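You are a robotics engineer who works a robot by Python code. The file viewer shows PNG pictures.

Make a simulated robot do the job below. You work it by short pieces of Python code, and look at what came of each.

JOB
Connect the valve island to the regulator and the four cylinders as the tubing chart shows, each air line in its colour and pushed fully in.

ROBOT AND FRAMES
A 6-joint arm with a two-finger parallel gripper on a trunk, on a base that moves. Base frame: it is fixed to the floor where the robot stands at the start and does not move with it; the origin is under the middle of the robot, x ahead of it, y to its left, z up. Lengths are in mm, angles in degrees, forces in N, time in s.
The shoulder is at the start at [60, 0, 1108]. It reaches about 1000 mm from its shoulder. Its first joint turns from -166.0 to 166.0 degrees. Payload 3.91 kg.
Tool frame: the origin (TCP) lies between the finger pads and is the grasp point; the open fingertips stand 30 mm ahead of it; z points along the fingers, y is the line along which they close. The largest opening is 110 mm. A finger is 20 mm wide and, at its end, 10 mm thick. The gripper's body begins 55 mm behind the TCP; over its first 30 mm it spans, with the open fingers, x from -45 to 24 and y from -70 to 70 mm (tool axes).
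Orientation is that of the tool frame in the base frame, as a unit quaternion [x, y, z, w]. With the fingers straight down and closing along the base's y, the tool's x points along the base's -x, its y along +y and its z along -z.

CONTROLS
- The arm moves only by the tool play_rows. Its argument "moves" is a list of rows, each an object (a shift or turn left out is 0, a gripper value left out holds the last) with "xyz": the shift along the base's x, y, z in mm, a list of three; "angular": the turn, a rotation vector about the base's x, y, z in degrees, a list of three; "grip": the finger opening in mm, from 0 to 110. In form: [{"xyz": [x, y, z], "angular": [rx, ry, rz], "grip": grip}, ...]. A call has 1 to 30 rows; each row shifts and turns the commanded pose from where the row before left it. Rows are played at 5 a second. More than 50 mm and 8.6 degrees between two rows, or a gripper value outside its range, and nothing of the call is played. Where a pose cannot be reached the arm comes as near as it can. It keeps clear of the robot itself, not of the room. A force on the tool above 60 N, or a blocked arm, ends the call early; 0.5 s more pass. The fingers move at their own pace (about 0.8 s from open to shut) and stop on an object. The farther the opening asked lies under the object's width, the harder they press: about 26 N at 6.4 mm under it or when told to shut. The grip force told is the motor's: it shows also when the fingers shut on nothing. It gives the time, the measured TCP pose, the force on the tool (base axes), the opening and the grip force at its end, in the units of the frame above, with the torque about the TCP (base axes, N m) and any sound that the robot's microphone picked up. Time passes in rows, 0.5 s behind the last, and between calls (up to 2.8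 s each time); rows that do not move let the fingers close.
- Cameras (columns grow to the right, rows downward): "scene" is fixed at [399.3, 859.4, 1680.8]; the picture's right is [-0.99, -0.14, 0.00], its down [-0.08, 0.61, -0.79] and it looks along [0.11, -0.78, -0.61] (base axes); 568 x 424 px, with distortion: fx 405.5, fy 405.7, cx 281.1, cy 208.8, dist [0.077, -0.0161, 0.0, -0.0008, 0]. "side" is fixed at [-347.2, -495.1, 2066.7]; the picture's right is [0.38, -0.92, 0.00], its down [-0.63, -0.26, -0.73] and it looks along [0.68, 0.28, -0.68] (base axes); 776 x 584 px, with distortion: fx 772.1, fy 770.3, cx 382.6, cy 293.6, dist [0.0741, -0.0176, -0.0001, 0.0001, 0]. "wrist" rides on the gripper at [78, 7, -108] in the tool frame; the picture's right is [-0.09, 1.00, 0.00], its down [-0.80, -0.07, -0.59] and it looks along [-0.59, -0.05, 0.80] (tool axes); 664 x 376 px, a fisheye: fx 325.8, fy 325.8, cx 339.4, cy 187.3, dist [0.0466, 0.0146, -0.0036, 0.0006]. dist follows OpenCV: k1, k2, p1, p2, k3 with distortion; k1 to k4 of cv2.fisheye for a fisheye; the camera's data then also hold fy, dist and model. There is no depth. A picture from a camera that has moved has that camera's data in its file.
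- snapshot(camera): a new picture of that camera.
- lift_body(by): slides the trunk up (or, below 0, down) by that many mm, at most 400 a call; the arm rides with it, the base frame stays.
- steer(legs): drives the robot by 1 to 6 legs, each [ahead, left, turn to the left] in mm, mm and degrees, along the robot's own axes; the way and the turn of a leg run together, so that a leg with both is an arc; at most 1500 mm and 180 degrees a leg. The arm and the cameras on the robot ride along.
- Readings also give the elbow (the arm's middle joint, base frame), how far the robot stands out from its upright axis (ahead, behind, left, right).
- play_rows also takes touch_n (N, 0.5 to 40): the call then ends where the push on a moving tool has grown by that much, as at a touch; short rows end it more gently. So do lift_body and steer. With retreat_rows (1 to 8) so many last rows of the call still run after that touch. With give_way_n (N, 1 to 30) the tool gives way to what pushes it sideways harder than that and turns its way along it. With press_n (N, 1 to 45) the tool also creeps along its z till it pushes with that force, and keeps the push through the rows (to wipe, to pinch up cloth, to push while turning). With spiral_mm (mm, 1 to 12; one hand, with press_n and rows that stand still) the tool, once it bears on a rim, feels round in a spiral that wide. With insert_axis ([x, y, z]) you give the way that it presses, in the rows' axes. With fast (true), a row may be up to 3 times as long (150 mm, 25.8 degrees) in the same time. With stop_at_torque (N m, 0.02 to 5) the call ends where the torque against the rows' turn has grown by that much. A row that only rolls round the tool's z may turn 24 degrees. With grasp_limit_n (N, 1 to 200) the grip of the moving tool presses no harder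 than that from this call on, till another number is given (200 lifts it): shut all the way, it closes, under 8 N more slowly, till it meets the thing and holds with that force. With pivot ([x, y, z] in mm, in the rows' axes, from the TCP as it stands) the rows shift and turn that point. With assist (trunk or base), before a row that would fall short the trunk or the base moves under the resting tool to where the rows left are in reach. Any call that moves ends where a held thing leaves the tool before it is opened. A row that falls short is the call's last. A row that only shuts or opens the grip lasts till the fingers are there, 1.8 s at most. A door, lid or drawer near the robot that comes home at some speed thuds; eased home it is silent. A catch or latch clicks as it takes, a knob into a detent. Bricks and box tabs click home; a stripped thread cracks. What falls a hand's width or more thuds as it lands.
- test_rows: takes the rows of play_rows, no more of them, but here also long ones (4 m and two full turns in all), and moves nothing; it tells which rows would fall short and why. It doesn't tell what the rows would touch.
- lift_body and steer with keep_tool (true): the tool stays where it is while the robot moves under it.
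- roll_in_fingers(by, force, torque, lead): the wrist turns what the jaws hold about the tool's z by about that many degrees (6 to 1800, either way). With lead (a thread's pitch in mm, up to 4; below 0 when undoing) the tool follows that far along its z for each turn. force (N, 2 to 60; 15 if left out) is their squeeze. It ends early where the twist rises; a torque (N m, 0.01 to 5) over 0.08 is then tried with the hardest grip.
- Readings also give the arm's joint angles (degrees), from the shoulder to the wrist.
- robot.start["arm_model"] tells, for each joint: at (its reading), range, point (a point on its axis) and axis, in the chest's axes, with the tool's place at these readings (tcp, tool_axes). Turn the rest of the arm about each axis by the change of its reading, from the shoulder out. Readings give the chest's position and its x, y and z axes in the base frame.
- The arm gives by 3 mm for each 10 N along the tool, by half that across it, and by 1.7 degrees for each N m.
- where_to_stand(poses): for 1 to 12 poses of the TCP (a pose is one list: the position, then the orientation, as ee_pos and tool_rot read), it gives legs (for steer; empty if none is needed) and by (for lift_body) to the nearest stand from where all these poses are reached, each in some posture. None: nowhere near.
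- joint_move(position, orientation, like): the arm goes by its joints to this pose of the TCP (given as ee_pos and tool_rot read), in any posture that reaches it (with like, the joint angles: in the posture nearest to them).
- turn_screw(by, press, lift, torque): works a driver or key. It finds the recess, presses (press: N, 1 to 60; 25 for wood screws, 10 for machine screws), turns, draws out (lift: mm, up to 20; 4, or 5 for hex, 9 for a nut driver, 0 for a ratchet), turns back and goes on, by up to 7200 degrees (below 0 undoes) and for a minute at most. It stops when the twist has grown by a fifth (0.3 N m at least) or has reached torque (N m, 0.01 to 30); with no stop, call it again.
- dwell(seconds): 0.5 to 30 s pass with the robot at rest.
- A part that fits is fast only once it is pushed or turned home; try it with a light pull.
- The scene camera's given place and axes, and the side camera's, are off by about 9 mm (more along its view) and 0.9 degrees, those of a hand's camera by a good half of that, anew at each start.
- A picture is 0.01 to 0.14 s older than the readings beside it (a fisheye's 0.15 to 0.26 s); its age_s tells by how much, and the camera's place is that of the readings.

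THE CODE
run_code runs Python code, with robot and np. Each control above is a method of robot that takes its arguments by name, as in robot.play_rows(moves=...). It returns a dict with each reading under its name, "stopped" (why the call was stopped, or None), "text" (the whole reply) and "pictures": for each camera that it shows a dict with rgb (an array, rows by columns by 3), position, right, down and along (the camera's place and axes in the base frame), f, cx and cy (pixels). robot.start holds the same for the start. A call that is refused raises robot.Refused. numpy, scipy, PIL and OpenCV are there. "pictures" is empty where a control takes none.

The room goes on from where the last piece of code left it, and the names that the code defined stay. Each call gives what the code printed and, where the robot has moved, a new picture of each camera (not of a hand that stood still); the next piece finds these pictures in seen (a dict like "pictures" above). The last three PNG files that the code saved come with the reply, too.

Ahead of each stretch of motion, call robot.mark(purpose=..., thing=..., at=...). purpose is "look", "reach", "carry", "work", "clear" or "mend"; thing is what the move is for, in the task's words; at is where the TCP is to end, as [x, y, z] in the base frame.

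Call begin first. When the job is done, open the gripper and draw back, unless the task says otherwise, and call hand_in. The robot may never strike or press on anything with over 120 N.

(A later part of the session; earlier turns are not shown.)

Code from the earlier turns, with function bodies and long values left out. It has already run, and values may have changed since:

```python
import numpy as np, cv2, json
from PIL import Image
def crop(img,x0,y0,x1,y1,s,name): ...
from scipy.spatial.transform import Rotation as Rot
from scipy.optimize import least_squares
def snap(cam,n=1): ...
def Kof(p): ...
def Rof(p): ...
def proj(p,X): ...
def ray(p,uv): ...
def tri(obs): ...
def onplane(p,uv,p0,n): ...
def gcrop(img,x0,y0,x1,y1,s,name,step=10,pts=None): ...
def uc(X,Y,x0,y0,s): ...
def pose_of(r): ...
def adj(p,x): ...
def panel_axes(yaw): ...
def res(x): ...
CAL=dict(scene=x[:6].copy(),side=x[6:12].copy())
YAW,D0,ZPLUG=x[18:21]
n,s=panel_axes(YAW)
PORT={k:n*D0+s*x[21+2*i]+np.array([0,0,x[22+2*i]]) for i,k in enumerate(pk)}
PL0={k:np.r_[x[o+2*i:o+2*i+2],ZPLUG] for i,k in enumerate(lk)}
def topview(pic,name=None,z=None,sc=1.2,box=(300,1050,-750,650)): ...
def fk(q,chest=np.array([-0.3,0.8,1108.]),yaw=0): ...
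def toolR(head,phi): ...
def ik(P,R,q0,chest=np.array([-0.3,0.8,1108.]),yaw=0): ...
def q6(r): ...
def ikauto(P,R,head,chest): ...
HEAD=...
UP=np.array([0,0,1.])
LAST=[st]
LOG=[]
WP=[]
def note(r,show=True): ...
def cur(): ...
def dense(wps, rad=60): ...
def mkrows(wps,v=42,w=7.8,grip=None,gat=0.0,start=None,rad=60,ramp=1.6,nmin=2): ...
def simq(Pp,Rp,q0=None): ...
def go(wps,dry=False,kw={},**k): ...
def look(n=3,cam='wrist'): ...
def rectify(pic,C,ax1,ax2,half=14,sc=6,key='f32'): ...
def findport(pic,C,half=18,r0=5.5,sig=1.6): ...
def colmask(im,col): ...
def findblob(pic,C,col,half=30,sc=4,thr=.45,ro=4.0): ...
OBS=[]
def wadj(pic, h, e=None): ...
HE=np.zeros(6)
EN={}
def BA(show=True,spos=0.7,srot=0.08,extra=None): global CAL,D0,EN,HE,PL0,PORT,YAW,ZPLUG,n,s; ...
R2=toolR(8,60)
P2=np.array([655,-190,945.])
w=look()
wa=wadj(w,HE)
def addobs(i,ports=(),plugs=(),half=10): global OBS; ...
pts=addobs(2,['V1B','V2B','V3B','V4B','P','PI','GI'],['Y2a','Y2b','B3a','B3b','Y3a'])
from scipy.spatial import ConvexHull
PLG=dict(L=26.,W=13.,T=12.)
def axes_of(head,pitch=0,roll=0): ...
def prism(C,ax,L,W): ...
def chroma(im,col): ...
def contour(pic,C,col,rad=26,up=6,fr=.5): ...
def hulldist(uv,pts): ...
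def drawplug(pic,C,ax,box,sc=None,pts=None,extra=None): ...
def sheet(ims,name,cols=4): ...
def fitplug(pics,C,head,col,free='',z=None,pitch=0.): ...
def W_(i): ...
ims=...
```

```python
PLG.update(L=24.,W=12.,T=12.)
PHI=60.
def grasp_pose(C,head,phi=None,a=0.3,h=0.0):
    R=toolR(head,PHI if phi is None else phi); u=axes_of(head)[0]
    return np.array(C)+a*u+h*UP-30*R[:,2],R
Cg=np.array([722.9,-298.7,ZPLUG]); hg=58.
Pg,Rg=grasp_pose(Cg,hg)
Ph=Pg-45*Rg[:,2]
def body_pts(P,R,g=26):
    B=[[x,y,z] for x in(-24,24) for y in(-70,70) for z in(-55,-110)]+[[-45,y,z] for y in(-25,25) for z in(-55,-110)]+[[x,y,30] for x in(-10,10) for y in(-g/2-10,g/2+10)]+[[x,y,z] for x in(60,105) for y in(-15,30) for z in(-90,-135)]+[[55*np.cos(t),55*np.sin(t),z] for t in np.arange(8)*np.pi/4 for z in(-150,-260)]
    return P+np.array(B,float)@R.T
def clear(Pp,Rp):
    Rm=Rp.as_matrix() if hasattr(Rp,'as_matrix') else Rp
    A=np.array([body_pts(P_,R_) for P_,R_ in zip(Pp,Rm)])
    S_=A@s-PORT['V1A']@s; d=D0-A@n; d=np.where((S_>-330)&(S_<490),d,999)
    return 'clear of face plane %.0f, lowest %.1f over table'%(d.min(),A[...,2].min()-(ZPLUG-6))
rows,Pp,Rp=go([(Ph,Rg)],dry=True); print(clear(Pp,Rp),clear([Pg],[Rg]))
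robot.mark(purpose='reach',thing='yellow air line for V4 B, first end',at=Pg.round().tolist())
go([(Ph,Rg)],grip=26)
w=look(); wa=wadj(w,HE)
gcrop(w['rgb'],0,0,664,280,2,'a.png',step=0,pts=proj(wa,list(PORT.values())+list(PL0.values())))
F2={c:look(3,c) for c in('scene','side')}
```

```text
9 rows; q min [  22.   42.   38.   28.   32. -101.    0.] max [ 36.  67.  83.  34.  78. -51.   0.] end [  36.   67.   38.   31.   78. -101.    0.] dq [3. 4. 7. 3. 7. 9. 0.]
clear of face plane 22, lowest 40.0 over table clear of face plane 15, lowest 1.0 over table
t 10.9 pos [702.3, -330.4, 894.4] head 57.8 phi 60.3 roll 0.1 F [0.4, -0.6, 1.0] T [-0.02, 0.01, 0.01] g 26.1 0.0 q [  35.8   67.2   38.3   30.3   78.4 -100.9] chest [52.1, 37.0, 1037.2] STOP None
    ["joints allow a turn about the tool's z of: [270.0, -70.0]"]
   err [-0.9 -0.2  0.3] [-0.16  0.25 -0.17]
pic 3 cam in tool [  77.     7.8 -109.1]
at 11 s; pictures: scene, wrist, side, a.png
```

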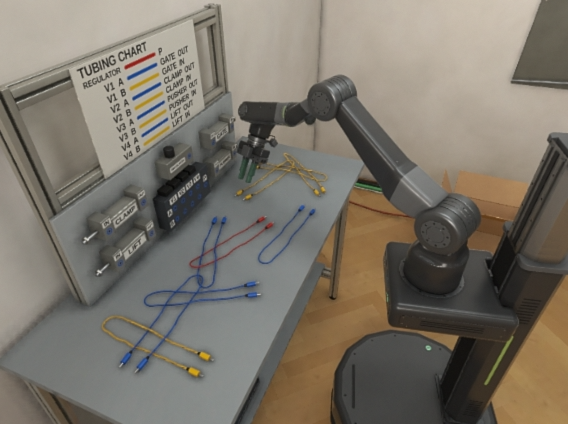

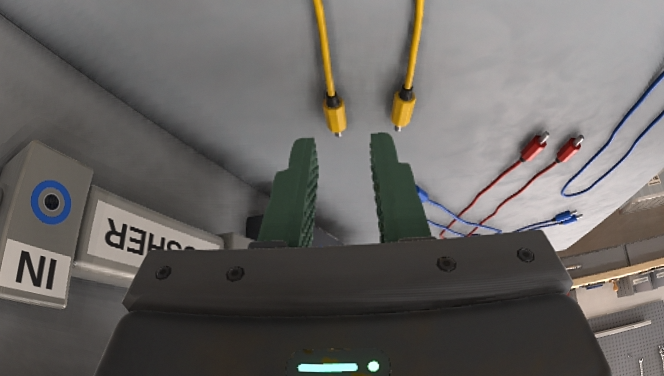

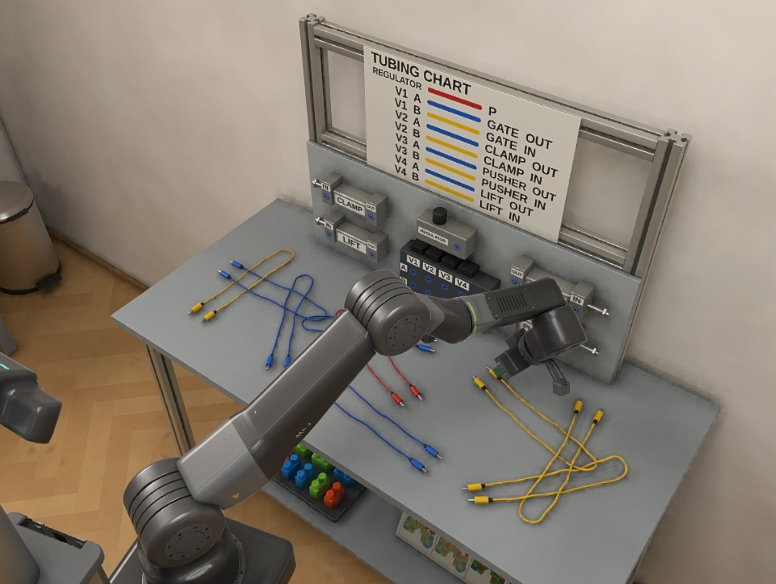

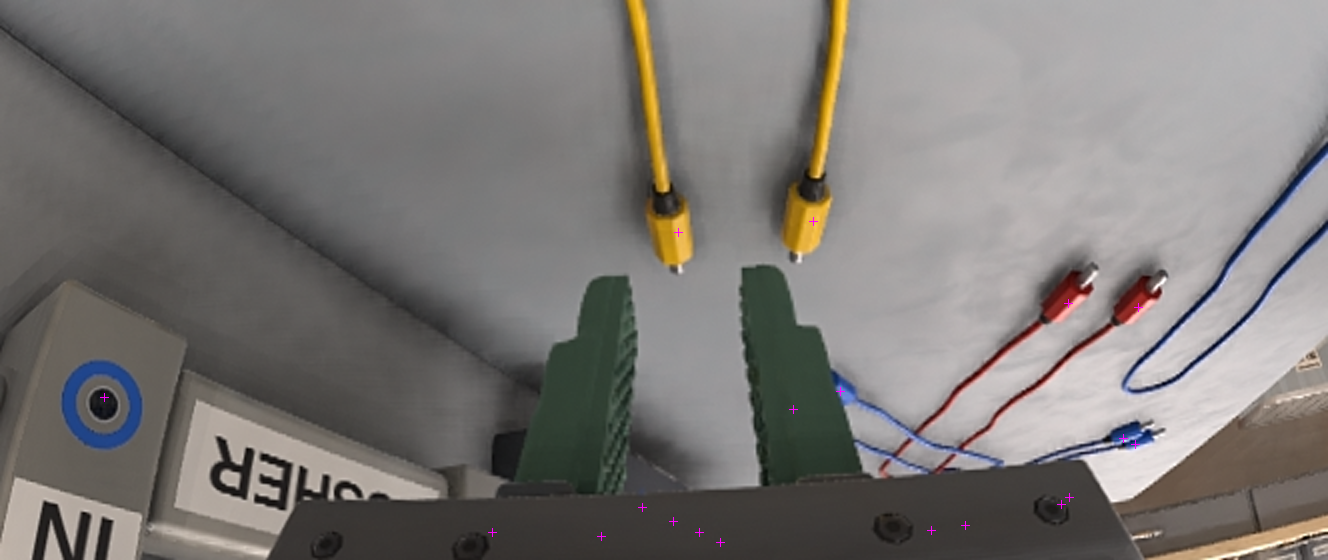

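```python
pts=addobs(3,['PI'],['Y2a','Y2b','Ra','Rb'])
BA()
for i in (1,0,2,3):
    P_,R_=WP[i]['pose']; M=Rof(WP[i])@R_
    if i==1: M0=M
    print(i,np.degrees(Rot.from_matrix(M0.T@M).as_rotvec()).round(2))
for L_ in LOG:
    a,b,_=fk(q6(L_),np.array(L_['chest position']),np.degrees(np.arctan2(L_['chest axes'][0][1],L_['chest axes'][0][0])))
    print((a-L_['ee_pos']).round(1),L_['robot x, y, heading'],L_['chest position'])
a=gcrop(WP[3]['rgb'],260,120,430,200,9,None); b=gcrop(WP[2]['rgb'],175,120,260,200,9,None); c=gcrop(WP[2]['rgb'],435,120,520,200,9,None)
Image.fromarray(np.vstack([a,np.hstack([b,c])])).save('a.png')
gcrop(WP[3]['rgb'],15,165,90,240,12,'b.png',step=0,pts=pts)
```

```text
PI [ 51.16 201.77] [0.1 0.2 1.3] 0.82
Y2a [336.15 119.37] [2.1 0.1 1.7] 158
Y2b [401.82 112.75] [ 3.  -0.4  0.9] 173
Ra [566.74 152.35] [ 1.3 -0.3 -1.3] 185
Rb [531.64 150.37] [ 1.5 -0.5 -1.2] 189
rms {'prior': 0.86, 'side': 0.47, 'scene': 0.81, 0: 0.52, 1: 0.41, 2: 0.37, 3: 1.17, 'grid': 0.12, 'ft': 0.33}
scene [-0.56  1.35  1.81  0.03 -0.11  0.49] side [ 3.91  4.97 -1.25  0.34  0.61 -0.46]
HE [-0.1  -0.07 -6.46 -0.19 -0.06  0.48] +- [1.27 1.72 1.13 0.09 0.1  0.08]
yaw,D0,zplug [-14.88 851.35 830.16] [0.12 1.   1.86]
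 noise 0 [-0.69  1.37  0.01 -0.11  0.15  0.15]
 noise 1 [ 0.4  -0.29  0.02 -0.01 -0.04  0.01]
 noise 2 [ 0.54 -0.87  0.02  0.01 -0.01 -0.05]
 noise 3 [-0.29 -0.01 -0.14  0.09  0.07 -0.06]
V4B [ 831.9 -184.4  881.8] [1.83 1.89]
1 [0. 0. 0.]
0 [ 0.18 -0.01 -0.22]
2 [ 0.17  0.01 -0.15]
3 [ 0.22  0.01 -0.06]
[-0.2 -2.5 -1.4] [47.9, 41.2, 0.2] [48.3, 39.1, 1106.5]
[ 0.4 -2.1  1.6] [48.1, 41.3, 0.2] [50.0, 40.6, 1038.6]
[ 0.9 -1.7 -1.6] [48.1, 41.3, 0.2] [50.8, 39.6, 1036.6]
[ 0.8 -0.1 -0.1] [48.1, 41.3, 0.2] [50.4, 38.8, 1036.9]
[ 0.8 -2.8  1.1] [48.1, 41.3, 0.2] [52.1, 37.0, 1037.2]
at 11 s; pictures: a.png, b.png
```

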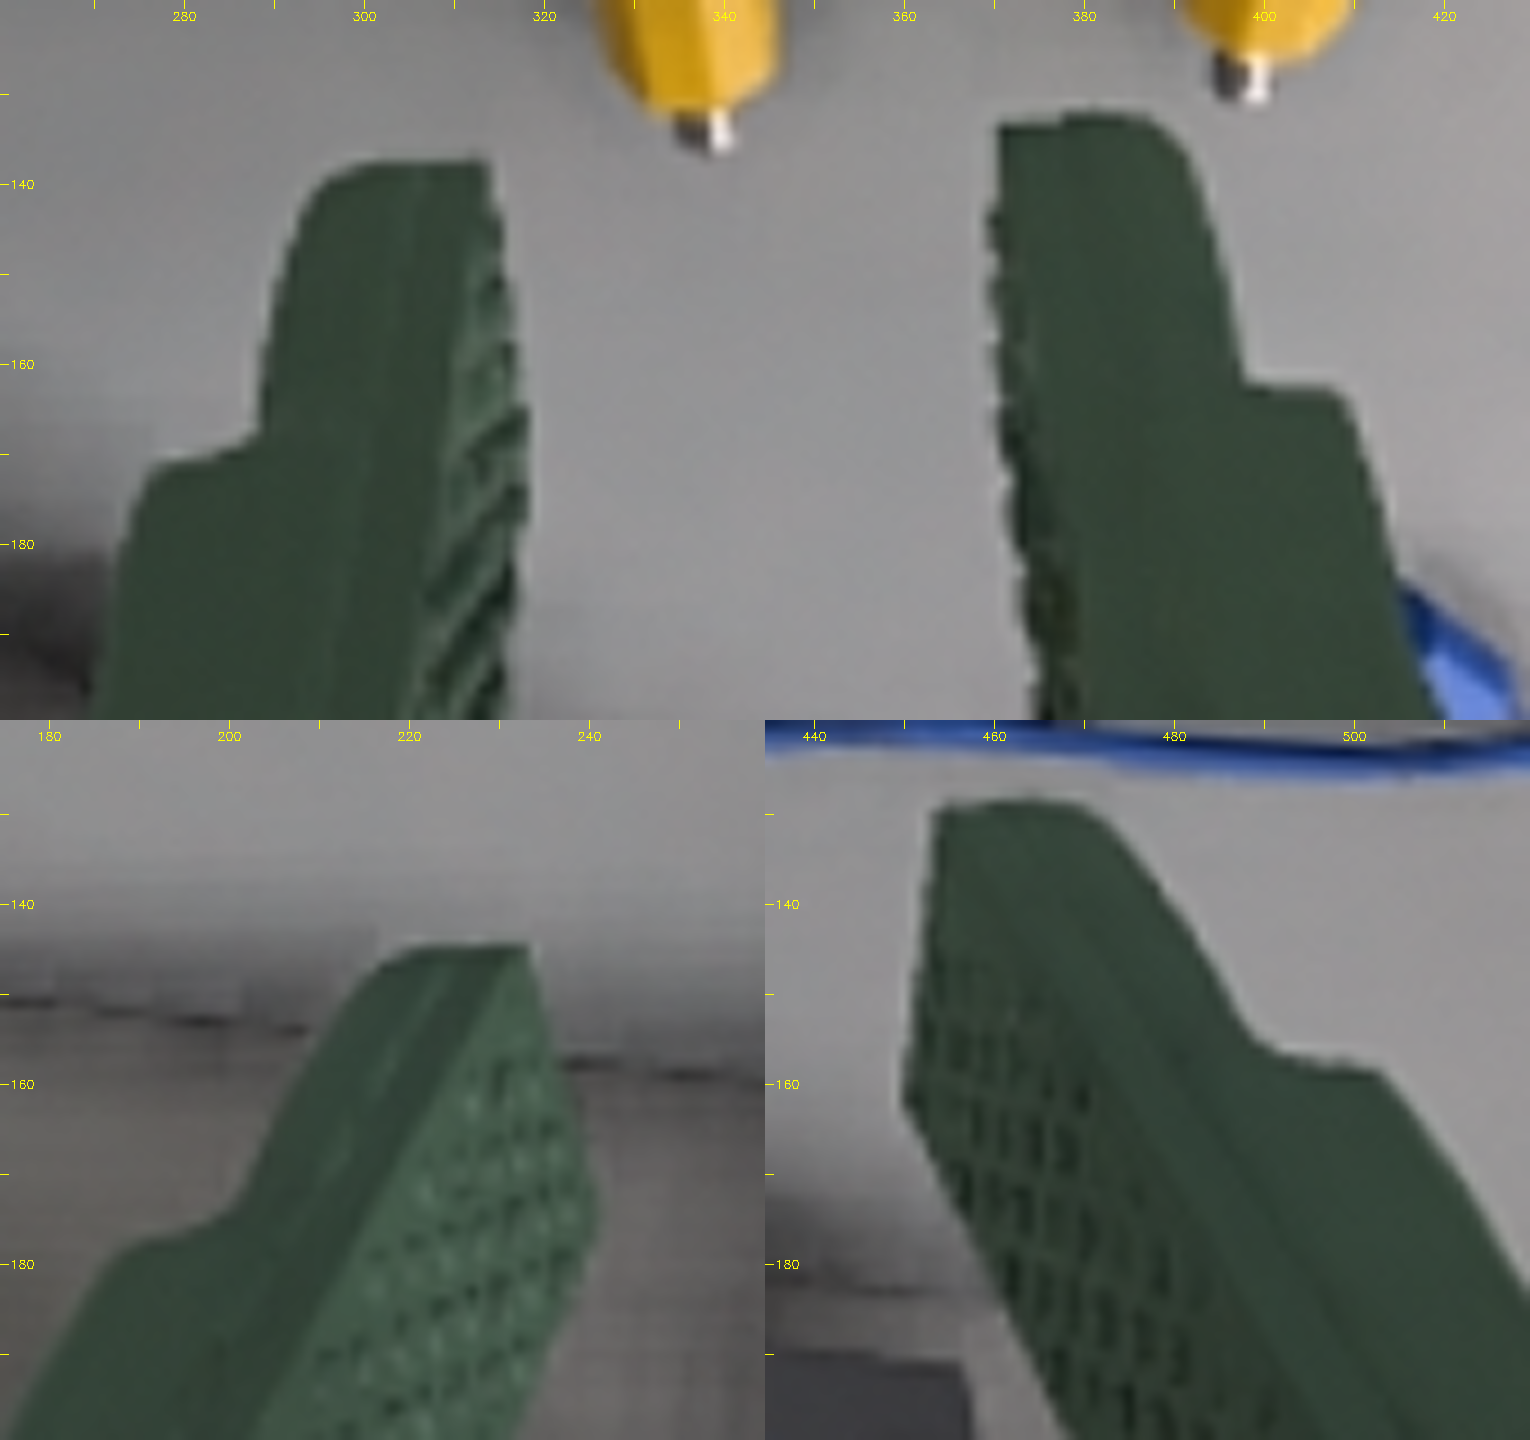

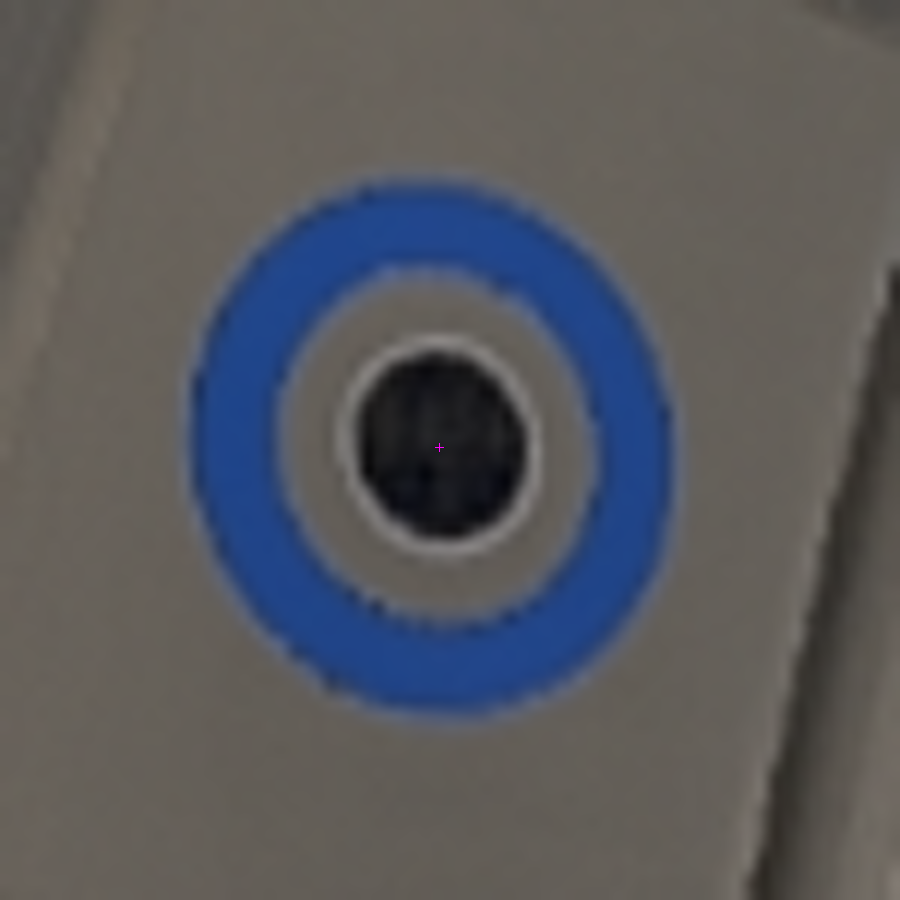

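```python
T0=np.array([78.,7.,-108.3])
M0=Rot.from_matrix([ (Rof(WP[i])@WP[i]['pose'][1]) for i in range(4)]).mean().as_matrix()
print(M0.round(4))
def campic(pic,P_,R_):
    q=dict(pic); q['position']=P_+R_@T0; q['right'],q['down'],q['along']=M0@R_.T; q['pose']=(P_,R_); return q
def pose_from_cam(pic):
    R_=Rof(pic).T@M0; return pic['position']-R_@T0,R_
def blend(A,B,g,gr=None):
    gr=g if gr is None else gr
    return A[0]+g*(B[0]-A[0]),Rot.from_rotvec(gr*Rot.from_matrix(B[1]@A[1].T).as_rotvec()).as_matrix()@A[1]
for i in range(4):
    if 'raw' not in WP[i]:
        raw=(WP[i]['pose'],pose_from_cam(WP[i])); WP[i]=campic(WP[i],*blend(raw[0],raw[1],.5)); WP[i]['raw']=raw
TOOLCAM=campic(WP[0],np.zeros(3),np.eye(3))
FING=[(-1,26.1,1,(314.0,137.2)),(1,26.1,1,(370.4,133.3)),(-1,110.1,1,(233.3,144.7)),(1,110.1,1,(453.2,129.1)),(-1,110.1,-1,(241.0,174.5)),(1,110.1,-1,(449.8,161.8))]
def fing_res(h,f):
    c=wadj(TOOLCAM,h); X=np.array([[sx*f[0],sy*(g/2+f[1]),f[2]] for sy,g,sx,uv in FING]); uv=np.array([u[3] for u in FING])
    return np.r_[((proj(c,X)-uv)/np.array([.4]*4+[.8]*2)[:,None]).ravel(),(f[0]-9.6)/.6,f[1]/1.,(f[2]-29.7)/.6]
so=least_squares(lambda x:np.r_[fing_res(x[:6],x[6:]),x[:3]/4,(x[3:6]-HE[3:])/.1],np.r_[HE,10,0,30]); print(so.x.round(2),so.fun.round(1))
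FP=so.x[6:].copy()
def extra(x,cams,X):
    s_=least_squares(lambda f:fing_res(x[12:18],f),FP,method='lm',max_nfev=12); return s_.fun
_c={}
def extra(x,cams,X):
    key=tuple(x[12:18])
    if key not in _c:
        r0=fing_res(x[12:18],FP); J=np.array([(fing_res(x[12:18],FP+1e-3*e)-r0)/1e-3 for e in np.eye(3)]).T
        _c[key]=r0-J@np.linalg.lstsq(J,r0,rcond=None)[0]
    return _c[key]
f=fitplug([W_(3)],PL0['Y2a'],58,'Y'); print(f['x'],f['rms'])
BA(spos=.6,srot=.1,extra=extra)
ims=[]
for k in('Y2a','Y2b'):
    f=fitplug([W_(3),W_(2)],PL0[k],HEAD[k],'Y',free='zp'); print(k,f['x'].round(2),round(f['rms'],2),PL0[k].round(1)); ims+=f['ims']
sheet(ims,'a.png')
```

```text
[[-0.0885  0.9961  0.0002]
 [-0.8011 -0.0711 -0.5943]
 [-0.5919 -0.0528  0.8043]]
[-2.1  -0.64 -5.98 -0.2  -0.07  0.47  9.44  0.76 29.8 ] [-0.2  0.2 -0.7  0.2 -0.3 -0.6  0.7  0.2  1.2  0.4 -0.  -0.7 -0.3  0.8  0.2 -0.5 -0.2 -1.5 -0.1 -0.1 -0. ]
[ 722.34831606 -301.96282911   58.4601402 ] 3.024739404178571
rms {'prior': 0.86, 'side': 0.46, 'scene': 0.81, 0: 0.51, 1: 0.38, 2: 0.38, 3: 1.14, 'grid': 0.12, 'ft': 0.33, 'extra': 0.52}
scene [-1.39  0.65  1.03  0.02 -0.12  0.53] side [ 3.94  1.92 -1.31  0.35  0.62 -0.41]
HE [-2.17 -0.56 -6.14 -0.22 -0.1   0.48] +- [0.29 0.46 0.69 0.1  0.09 0.07]
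yaw,D0,zplug [-14.83 852.32 828.9 ] [0.1  0.81 0.7 ]
 noise 0 [-0.12  0.96 -0.19 -0.08  0.16  0.14]
 noise 1 [ 0.15 -0.16  0.07 -0.09 -0.04  0.05]
 noise 2 [ 0.94 -0.28 -0.03  0.03 -0.03 -0.02]
 noise 3 [-1.13 -0.28  0.07  0.11  0.16 -0.02]
V4B [ 832.4 -186.   880.6] [1.28 0.75]
Y2a [ 725.38 -299.36   58.16  827.9    -3.79] 2.12 [ 725.5 -298.3  828.9]
Y2b [ 688.88 -277.92   55.24  827.65   -3.04] 2.04 [ 688.9 -277.3  828.9]
at 11 s; pictures: a.png
```

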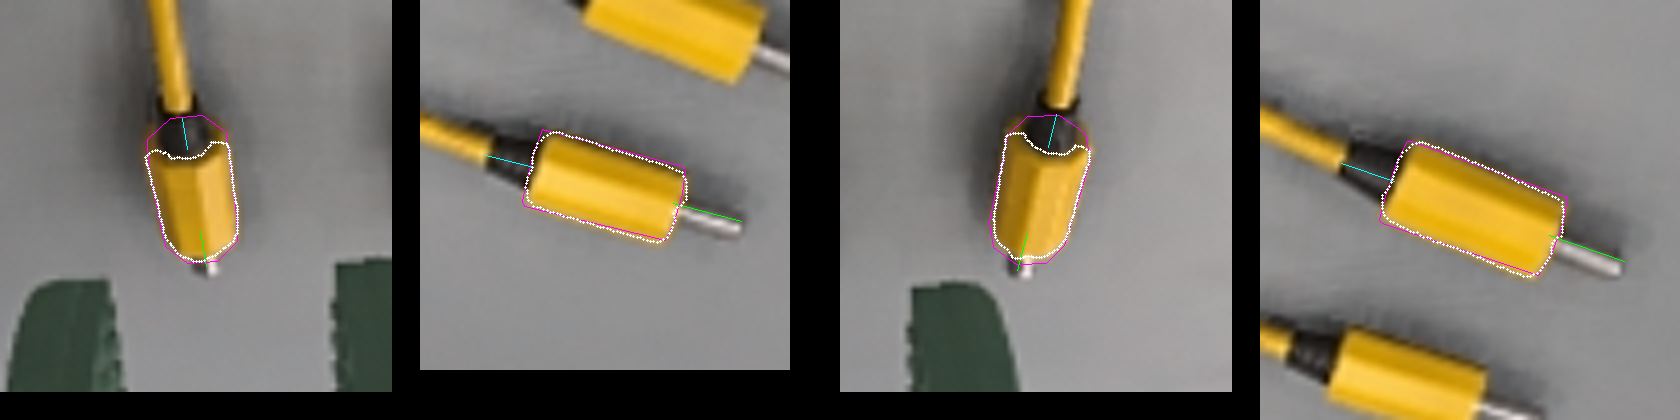

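```python
PLG.update(r1=4.2,r2=2.8,Lc=8.,rt=2.2)
def cyl(A,B,ax,ra,rb,m=16):
    a=np.arange(m)*2*np.pi/m; ring=np.cos(a)[:,None]*ax[1]+np.sin(a)[:,None]*ax[2]
    return np.r_[A+ring*ra,B+ring*rb]
def parts3(c,ax,G):
    u=ax[0]; L=G['L']
    return prism(c,ax,L,G['W']),cyl(c-u*L/2,c-u*(L/2+G['Lc']),ax,G['r1'],G['r2']),cyl(c+u*L/2,c+u*(L/2+G['T']),ax,G['rt'],G['rt'])
def plug_sd(pic,c,ax,G,pts):
    B,Cn,Tp=parts3(c,ax,G); sd=hulldist(proj(pic,B),pts); al=(pic['position']-c)@ax[0]
    if al<-G['L']/2: sd=np.maximum(sd,-hulldist(proj(pic,Cn),pts))
    if al>G['L']/2: sd=np.maximum(sd,-hulldist(proj(pic,Tp),pts))
    return sd
def contour(pic,C,col,rad=26,up=6,fr=.5):
    uv=proj(pic,C)[0]; dist=np.linalg.norm(C-pic['position']); h=int(rad*pic['f']/dist*1.15)+3
    H,Wd=pic['rgb'].shape[:2]; x0=max(0,int(uv[0])-h);x1=min(Wd,int(uv[0])+h);y0=max(0,int(uv[1])-h);y1=min(H,int(uv[1])+h)
    im=cv2.resize(pic.get('f32',pic['rgb'])[y0:y1,x0:x1].astype(np.float32),None,fx=up,fy=up,interpolation=cv2.INTER_CUBIC)
    m=chroma(im,col); top=np.percentile(m,98); bg=np.percentile(m,30); M=(m>bg+fr*(top-bg)).astype(np.uint8)
    k=max(1,int(2.8*pic['f']/dist*up)); O=cv2.morphologyEx(cv2.morphologyEx(M,cv2.MORPH_CLOSE,np.ones((up,up),np.uint8)),cv2.MORPH_OPEN,cv2.getStructuringElement(cv2.MORPH_ELLIPSE,(2*k+1,2*k+1)))
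    nl,lab,stt,cen=cv2.connectedComponentsWithStats(O); c0=(uv-[x0,y0]+.5)*up
    i=1+np.argmin(np.linalg.norm(cen[1:]-c0,axis=1)); sel=cv2.dilate((lab==i).astype(np.uint8),np.ones((k+1,k+1),np.uint8))&M
    cs,_=cv2.findContours(sel,cv2.RETR_EXTERNAL,cv2.CHAIN_APPROX_NONE); c=max(cs,key=len)[:,0,:]
    green=((im[...,1]-np.maximum(im[...,0],im[...,2]))>6).astype(np.uint8); green=cv2.morphologyEx(green,cv2.MORPH_OPEN,np.ones((2*up,2*up),np.uint8))
    bad=cv2.dilate(green,np.ones((5*up,5*up),np.uint8))|cv2.dilate(M&(1-sel),np.ones((5,5),np.uint8))
    c=c[bad[c[:,1],c[:,0]]==0].astype(float); c=c[::max(1,len(c)//120)]
    return (c+.5)/up-.5+[x0,y0],(x0,y0,x1,y1)
def drawplug(pic,C,ax,box,sc=None,pts=None,extra=None,G=None):
    x0,y0,x1,y1=box; sc=sc or max(2,int(420/(x1-x0))); a=gcrop(pic['rgb'],x0,y0,x1,y1,sc,None,step=0,pts=extra)
    for V,cl in zip(parts3(C,ax,G or PLG),((255,0,255),(0,255,255),(0,255,0))):
        uv=proj(pic,V); hv=ConvexHull(uv).vertices; q=np.round(((uv[hv]-[x0,y0]+.5)*sc-.5)*16).astype(np.int32); cv2.polylines(a,[q],True,cl,1,cv2.LINE_AA,4)
    if pts is not None:
        for u,v in pts: a[min(int((v-y0+.5)*sc),a.shape[0]-1),min(int((u-x0+.5)*sc),a.shape[1]-1)]=255
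    return a
def fitplug(pics,C,head,col,free=(),z=None,pitch=0.,roll=0.,fr=.45):
    C=np.array(C,float); free=list(free)
    if z is not None: C[2]=z
    cs=[contour(p_,C,col,fr=fr) for p_ in pics]
    def un(x):
        d=dict(zip(free,x[3:])); return np.r_[x[:2],d.get('z',C[2])],axes_of(x[2],d.get('p',pitch),d.get('r',roll)),{**PLG,**d}
    def r(x):
        c,ax,G=un(x); return np.concatenate([plug_sd(p_,c,ax,G,pts) for p_,(pts,b) in zip(pics,cs)])
    ini=dict(PLG,z=C[2],p=pitch,r=roll)
    c0=onplane(pics[0],cs[0][0].mean(0),C,UP)[0]
    so=least_squares(r,np.r_[c0[:2],head,[ini[f] for f in free]],loss='soft_l1',f_scale=.4); c,ax,G=un(so.x)
    return dict(C=c,head=so.x[2],x=so.x,ax=ax,rms=float(np.sqrt(np.mean(so.fun**2))),ims=[drawplug(p_,c,ax,b,pts=pts,G=G) for p_,(pts,b) in zip(pics,cs)])
for it in range(2):
    for k in('Y2a','Y2b','Ra','Rb'):
        f=fitplug([W_(3)],PL0[k],HEAD[k],k[0]); OBS=[o for o in OBS if o[:2]!=(3,k)]+[(3,k,proj(W_(3),f['C'])[0])]
    BA(spos=.6,srot=.1,extra=extra,show=it==1)
ims=[]
for k in('Y2a','Y2b'):
    f=fitplug([W_(3),W_(2)],PL0[k],HEAD[k],'Y',free=['z','p','L','W','r1','r']); print(k,f['x'].round(2),round(f['rms'],2),PL0[k].round(1)); ims+=f['ims']
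for k in('Y2a','Y2b','Ra','Rb'):
    f=fitplug([W_(3)],PL0[k],HEAD[k],k[0]); print(k,f['x'].round(2),round(f['rms'],2),PL0[k].round(1)); ims+=f['ims']
sheet(ims,'a.png')
```

```text
rms {'prior': 1.03, 'side': 0.5, 'scene': 0.85, 0: 0.52, 1: 0.37, 2: 0.35, 3: 0.75, 'grid': 0.16, 'ft': 0.3, 'extra': 0.53}
scene [-1.18  0.38  1.13  0.03 -0.18  0.46] side [ 2.29  3.71 -2.27  0.33  0.56 -0.48]
HE [-2.07 -0.9  -6.18 -0.09 -0.06  0.46] +- [0.28 0.46 0.68 0.1  0.09 0.07]
yaw,D0,zplug [-14.92 851.86 828.97] [0.1  0.75 0.71]
 noise 0 [-0.23  0.88 -0.26 -0.07  0.19  0.12]
 noise 1 [ 0.06 -0.14 -0.06 -0.05  0.01  0.04]
 noise 2 [ 0.59 -0.61  0.12 -0.01 -0.01  0.  ]
 noise 3 [-0.42 -0.07  0.21  0.46  0.06 -0.1 ]
V4B [ 831.9 -186.4  881.1] [1.27 0.75]
Y2a [ 725.79 -299.87   59.45  828.1     1.19   25.05   12.15    5.26    2.54] 0.32 [ 725.6 -299.4  829. ]
Y2b [ 688.55 -278.58   54.71  828.03    1.24   24.96   12.19    5.09   -1.06] 0.31 [ 688.5 -278.   829. ]
Y2a [ 725.56 -300.1    59.41] 0.31 [ 725.6 -299.4  829. ]
Y2b [ 688.5  -279.21   54.76] 0.29 [ 688.5 -278.   829. ]
Ra [ 586.95 -133.24 -123.22] 1.32 [ 587.2 -133.   829. ]
Rb [ 619.06 -160.7  -127.08] 1.4 [ 619.2 -160.5  829. ]
at 11 s; pictures: a.png
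```

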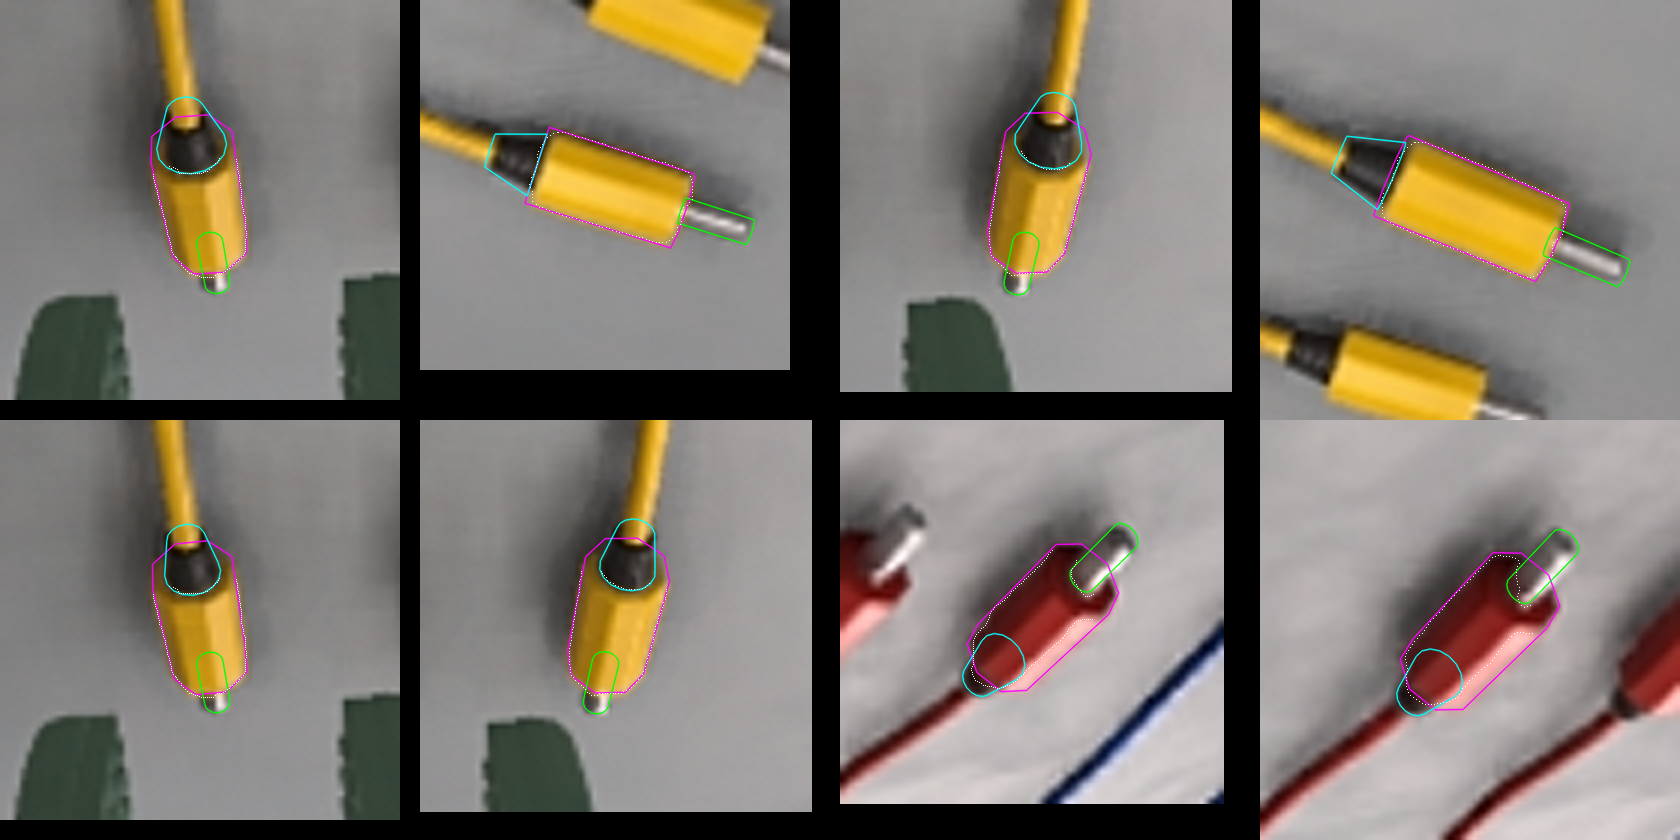

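```python
PLG.update(L=24.5,W=12.1,r1=4.9,T=11.8)
OBS=[o for o in OBS if o[:2] not in((3,'Ra'),(3,'Rb'))]
BA(spos=.6,srot=.15,extra=extra)
def pose_of_pic(i): return pose_from_cam(wadj(WP[i],np.zeros(6),EN.get(i)))
EST=[pose_of_pic(3)]
def cur(): return EST[0]
def fused(r):
    A=pose_of(r); w_=r.get('pictures',{}).get('wrist')
    return blend(A,pose_from_cam(w_),.5) if w_ is not None else A
def show_pose(P_,R_):
    z=R_[:,2]; return 'pos %s head %.1f phi %.1f roll %.1f'%(P_.round(1),(np.degrees(np.arctan2(R_[1,1],R_[0,1]))+90)%360-180,np.degrees(np.arcsin(-z[2])),np.degrees(np.arcsin(R_[2,1])))
def play(rows,g=None,**kw):
    P_,R_=cur()
    for row in rows:
        P_=P_+np.array(row.get('xyz',[0,0,0.])); R_=Rot.from_rotvec(np.radians(row.get('angular',[0,0,0.]))).as_matrix()@R_
    r=note(robot.play_rows(moves=rows,**kw)); M=fused(r); dist=np.linalg.norm(P_-cur()[0])
    print('   read-cmd',(M[0]-P_).round(1),np.degrees(Rot.from_matrix(M[1]@R_.T).as_rotvec()).round(2))
    if r['stopped'] or 'press_n' in kw or 'give_way_n' in kw or np.linalg.norm(M[0]-P_)>6 and np.linalg.norm(r['contact_force'])<5: EST[0]=M
    else:
        g=(0.35 if dist>80 else 0.0) if g is None else g
        EST[0]=blend((P_,R_),M,g)
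    return r
def go(wps,dry=False,kw={},tail=[],g=None,**k):
    rows,Pp,Rp=mkrows(wps,**k); Q=simq(Pp,Rp)
    ok=Q[:,6].max()<1 and abs(Q[:,5]).max()<171.5 and abs(Q[:,4]).max()<114 and abs(Q[:,3]).max()<160
    if dry or not ok:
        print(len(rows),'rows; q min',Q.min(0).round(0),'max',Q.max(0).round(0),'end',Q[-1].round(0),'dq',abs(np.diff(Q,axis=0)).max(0).round(0),clear(Pp,Rp))
        if not dry: raise Exception('path not ok')
        return rows,Pp,Rp
    rows=rows+list(tail)
    for i in range(0,len(rows),30):
        r=play(rows[i:i+30],g=g,**kw)
        if r['stopped']: break
    return r
def look(n=3,cam='wrist'):
    q=snap(cam,n)
    if cam!='wrist': return adj(q,CAL[cam])
    raw=(pose_of(LAST[0]),pose_from_cam(q)); q=campic(q,*cur()); q['raw']=raw; q['grip']=LAST[0]['grip_width']; WP.append(q); print('pic',len(WP)-1)
    return W_(len(WP)-1)
f=fitplug([W_(3)],PL0['Y2a'],59,'Y'); print(f['x'],f['rms'])
Pg,Rg=grasp_pose(f['C'],f['head'])
print(show_pose(*cur()),'->',show_pose(Pg,Rg))
go([(Pg,Rg)],v=14,kw=dict(touch_n=4),tail=[{},{}])
w=look(); f2=fitplug([w],f['C'],f['head'],'Y'); print(f2['x'],f2['rms'])
sheet(f2['ims']+[gcrop(w['rgb'],270,90,410,230,3,None,step=0)],'a.png')
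```

```text
rms {'prior': 0.94, 'side': 0.48, 'scene': 0.83, 0: 0.5, 1: 0.38, 2: 0.32, 3: 0.7, 'grid': 0.15, 'ft': 0.31, 'extra': 0.52}
scene [-1.54  0.23  0.76  0.02 -0.15  0.51] side [ 3.27  2.86 -2.05  0.33  0.59 -0.44]
HE [-2.18 -0.83 -6.18 -0.12 -0.1   0.45] +- [0.35 0.5  0.7  0.12 0.11 0.08]
yaw,D0,zplug [-14.86 851.85 828.93] [0.11 0.8  0.75]
 noise 0 [-0.16  0.93 -0.13 -0.09  0.23  0.13]
 noise 1 [ 0.06 -0.16 -0.06 -0.1   0.02  0.06]
 noise 2 [ 0.63 -0.45  0.03 -0.02 -0.    0.01]
 noise 3 [-0.55 -0.16  0.15  0.6   0.11 -0.05]
V4B [ 832.  -186.1  880.8] [1.34 0.79]
[ 724.99498172 -300.14362561   59.52368704] 0.39079737136868886
pos [ 701.4 -329.6  896.1] head 57.8 phi 59.8 roll 0.6 -> pos [ 717.5 -312.8  854.9] head 59.5 phi 60.0 roll 0.0
t 13.4 pos [718.9, -313.1, 852.9] head 59.3 phi 60.3 roll -0.3 F [0.1, 1.3, -0.4] T [-0.01, -0.01, -0.02] g 26.1 0.1 q [  33.9   71.    37.5   30.8   75.3 -102.2] chest [52.1, 37.1, 1037.1] STOP None
    ['mean force: [-0.33, -0.35, -0.44]', "joints allow a turn about the tool's z of: [270.0, -70.0]"]
   read-cmd [ 1.4 -0.3 -2. ] [-0.38 -0.08 -0.21]
pic 4
[ 724.49314549 -298.02560861   59.14475863] 0.5282025033394322
at 13 s; pictures: scene, wrist, side, a.png
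```

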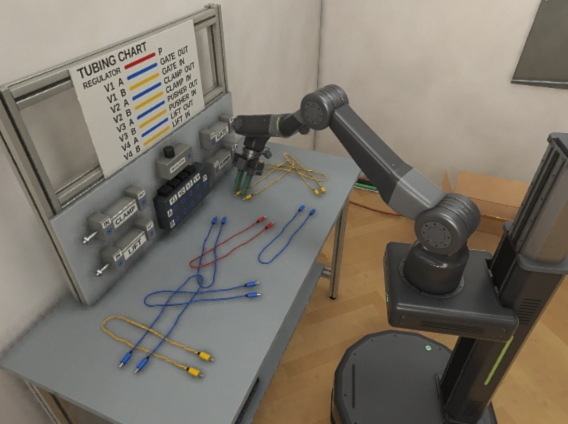

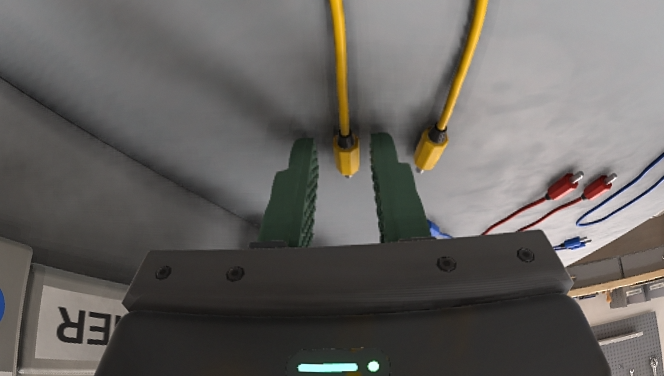

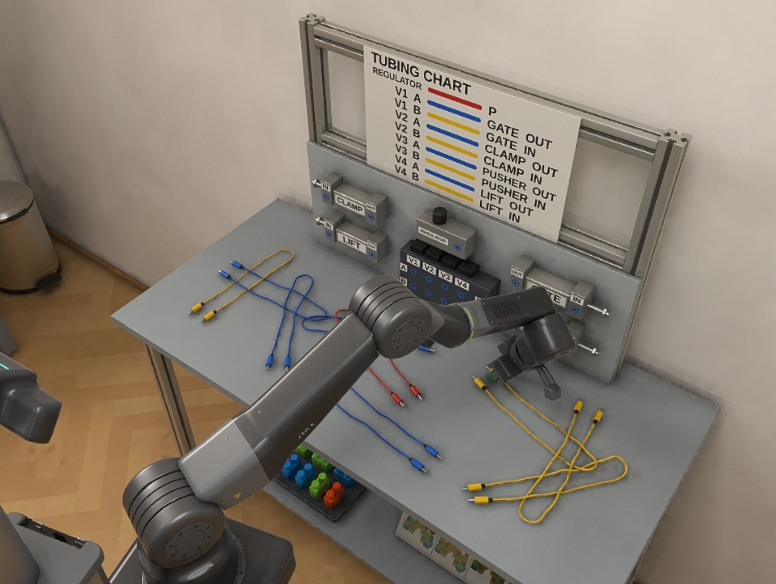

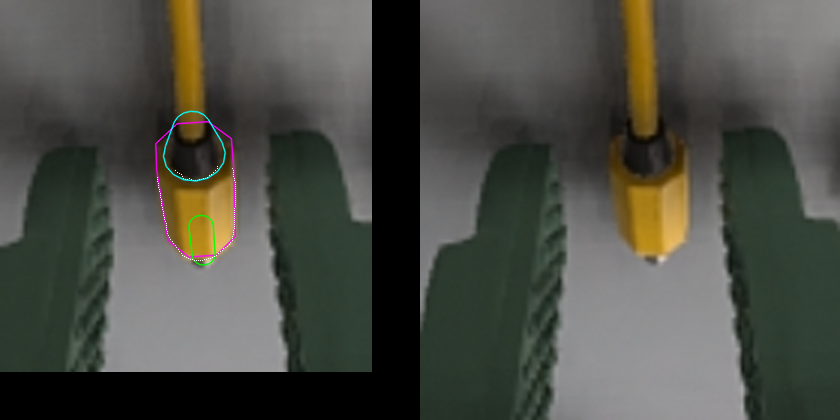

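```python
play([{'grip':0}])
w=look()
def fithand(pic,col,init=None,free=('h',),phi=None,h=0.,fr=.45,pitch=0.):
    # plug in the tool frame: a (along), y, h (up) from the fingertip middle; yaw, pitch relative to the nominal grasp
    phi=PHI if phi is None else phi; R=toolR(0,phi); P_=-30*R[:,2]
    pc=wadj(campic(pic,P_,R),HE)
    f=fitplug([pc],[0,0,h],0,col,free=[{'h':'z'}.get(k,k) for k in free],fr=fr,pitch=pitch); f['tool']=((f['C']-P_)@R,np.array(f['ax'])@R); return f
ims=[]
for fr_ in((),('h',),('h','p'),('h','p','r')):
    f=fithand(w,'Y',free=fr_); print(fr_,f['x'].round(2),round(f['rms'],2)); ims+=f['ims']
sheet(ims,'a.png'); gcrop(w['rgb'],290,100,400,210,9,'b.png',step=0)
```

```text
t 14.2 pos [719.1, -313.2, 852.9] head 59.8 phi 60.3 roll -0.2 F [-0.3, -0.2, 0.0] T [-0.01, -0.04, 0.02] g 11.3 25.6 q [  33.9   71.1   37.1   30.7   75.8 -102.5] chest [52.2, 37.1, 1037.1] STOP None
    ['mean force: [0.13, 0.14, 0.23]', "joints allow a turn about the tool's z of: [270.0, -70.0]"]
   read-cmd [ 1.6 -0.4 -2. ] [-0.39 -0.03  0.23]
pic 5
() [1.57 0.06 1.08] 0.47
('h',) [-1.11  0.19  1.13  1.48] 0.41
('h', 'p') [ 11.86  -0.08  -0.3   -0.82 -19.5 ] 0.63
('h', 'p', 'r') [ 12.26  -0.41   1.12  -0.99 -19.59  10.53] 0.59
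at 14 s; pictures: scene, wrist, side, a.png, b.png
```

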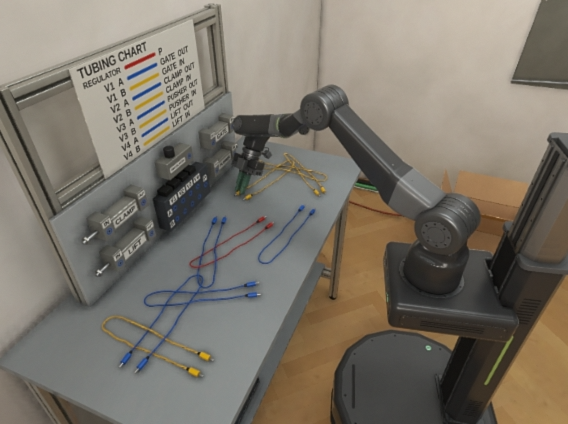

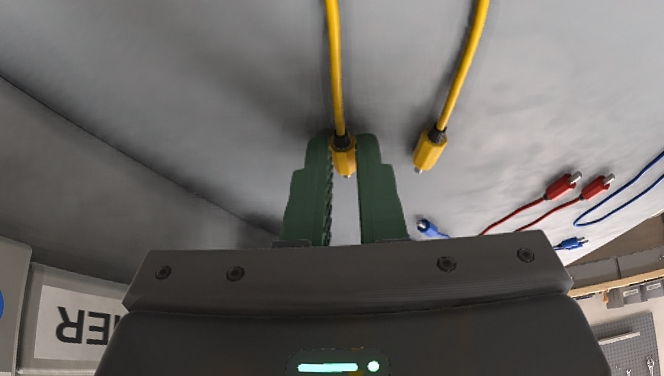

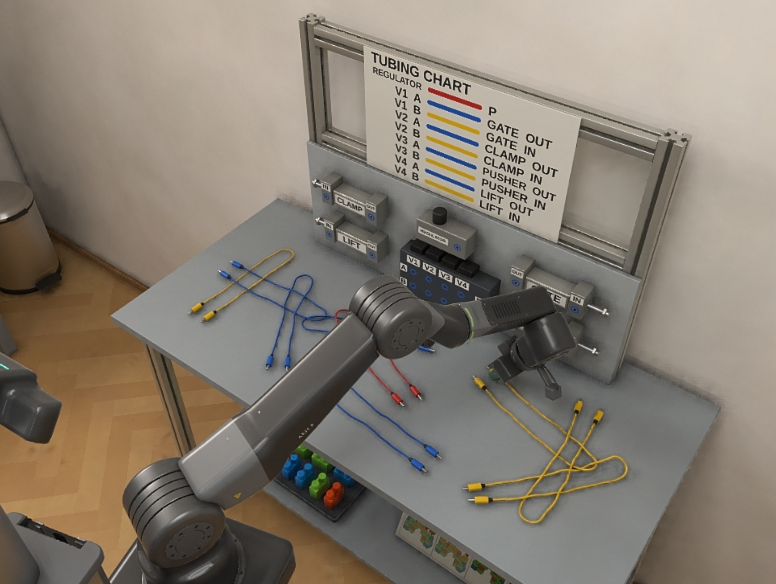

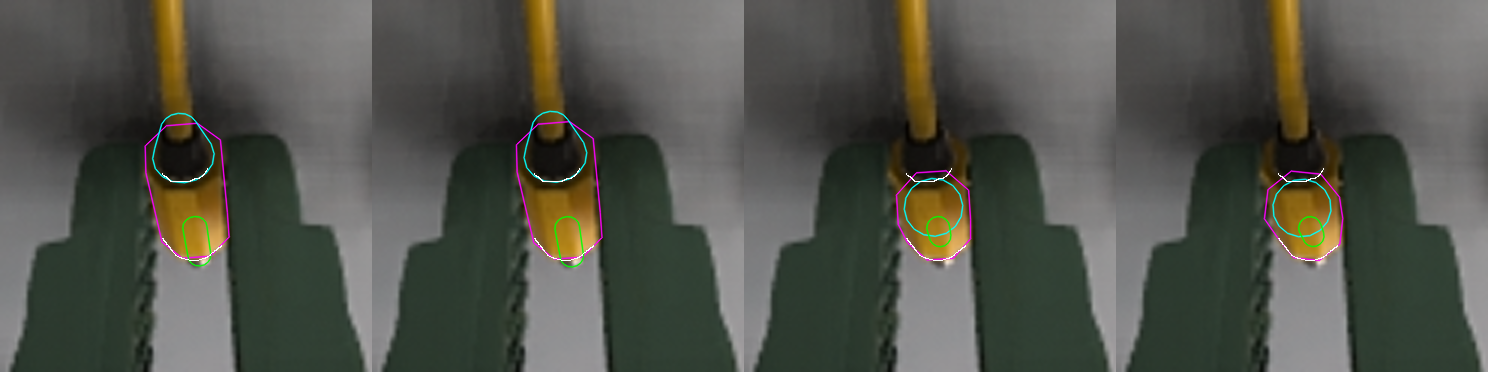

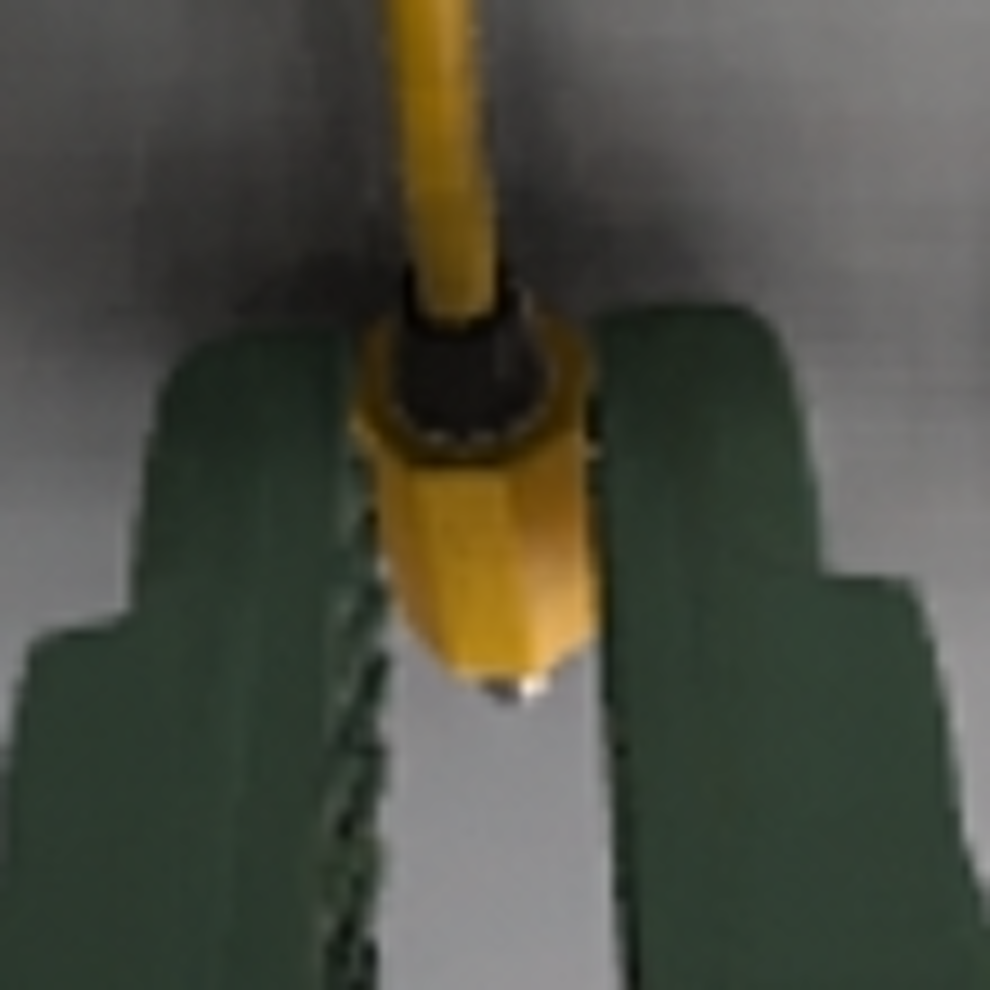

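```python
def addplugs(i,keys,show=True):
    global OBS; ims=[]
    for k in keys:
        f=fitplug([W_(i)],PL0[k],HEAD[k],k[0],fr={'R':.25,'B':.35,'Y':.45}[k[0]]); OBS=[o for o in OBS if o[:2]!=(i,k)]+[(i,k,proj(W_(i),f['C'])[0])]; ims+=f['ims']
        if show: print(i,k,f['x'].round(1),round(f['rms'],2),(f['C']-PL0[k]).round(1))
    return ims
HEAD.update(Y2a=59,Y2b=55,Ra=-123,Rb=-127)
ims=addplugs(4,['Y2a','Y2b','Ra','Rb'])+addplugs(3,['Y2a','Y2b','Ra','Rb'])+addplugs(2,['Y2a','Y2b','B3a','B3b'])
sheet(ims,'a.png')
BA(spos=1.0,srot=.15,extra=extra)
for i in(2,3,4): print(i,show_pose(*pose_of_pic(i)),'| raw',show_pose(*WP[i]['raw'][0]),'|',show_pose(*WP[i]['raw'][1]))
P_,R_=pose_of_pic(4); print('plug from fingertip',(PL0['Y2a']-(P_+30*R_[:,2]))@np.array(axes_of(59.5)).T)
```

```text
4 Y2a [ 724.5 -298.    59.1] 0.53 [-0.9  1.   0. ]
4 Y2b [ 687.1 -276.4   54.4] 0.35 [-1.2  1.3  0. ]
4 Ra [ 584.5 -125.3 -124.4] 0.57 [-2.8  7.6  0. ]
4 Rb [ 617.2 -154.6 -129.7] 0.62 [-2.   5.8  0. ]
3 Y2a [ 725.  -300.1   59.5] 0.39 [-0.4 -1.1  0. ]
3 Y2b [ 687.9 -279.    54.8] 0.4 [-0.5 -1.4  0. ]
3 Ra [ 586.4 -131.  -124.1] 0.6 [-1.   1.9  0. ]
3 Rb [ 618.8 -158.8 -128. ] 0.65 [-0.4  1.5  0. ]
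2 Y2a [ 724.5 -299.2   59.1] 0.31 [-1.  -0.2  0. ]
2 Y2b [ 687.4 -278.    54. ] 0.33 [-1.  -0.3  0. ]
2 B3a [ 769.1 -133.1  -92.4] 0.33 [-0.8 -0.6  0. ]
2 B3b [ 738.9 -139.1  -89.2] 0.36 [-0.6 -0.6  0. ]
rms {'prior': 0.82, 'side': 0.55, 'scene': 0.83, 0: 0.47, 1: 0.36, 2: 0.34, 3: 0.78, 4: 0.32, 'grid': 0.15, 'ft': 0.3, 'extra': 0.54}
scene [-1.18  0.17  0.86  0.02 -0.17  0.46] side [ 2.13  4.04 -2.21  0.32  0.56 -0.49]
HE [-1.94 -0.78 -6.17 -0.14 -0.02  0.47] +- [0.34 0.5  0.73 0.12 0.11 0.08]
yaw,D0,zplug [-14.91 851.53 829.12] [0.11 0.86 0.79]
 noise 0 [-0.37  1.05 -0.15 -0.08  0.17  0.12]
 noise 1 [ 0.15 -0.23 -0.19 -0.04 -0.    0.06]
 noise 2 [ 0.51 -0.51  0.47  0.04  0.01 -0.01]
 noise 3 [-1.18 -0.05  0.31  0.52  0.06 -0.12]
 noise 4 [ 0.75 -0.23 -0.47 -0.15 -0.09  0.01]
V4B [ 831.6 -186.4  881.2] [1.4  0.86]
2 pos [ 655.4 -190.3  945.3] head 7.9 phi 59.8 roll -0.2 | raw pos [ 654.5 -190.3  944.6] head 7.9 phi 59.8 roll -0.2 | pos [ 655.2 -189.3  945.2] head 7.9 phi 59.8 roll -0.2
3 pos [ 701.  -329.6  896.2] head 57.7 phi 59.8 roll 0.5 | raw pos [ 702.3 -330.4  894.4] head 57.8 phi 60.3 roll 0.1 | pos [ 701.7 -329.4  895.6] head 57.9 phi 60.3 roll 0.2
4 pos [ 718.4 -313.2  854.3] head 59.5 phi 60.1 roll -0.2 | raw pos [ 718.9 -313.1  852.9] head 59.3 phi 60.3 roll -0.3 | pos [ 719.2 -313.8  852.2] head 59.4 phi 60.3 roll -0.2
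plug from fingertip [0.05286207 1.46698523 0.84182398]
at 14 s; pictures: a.png
```

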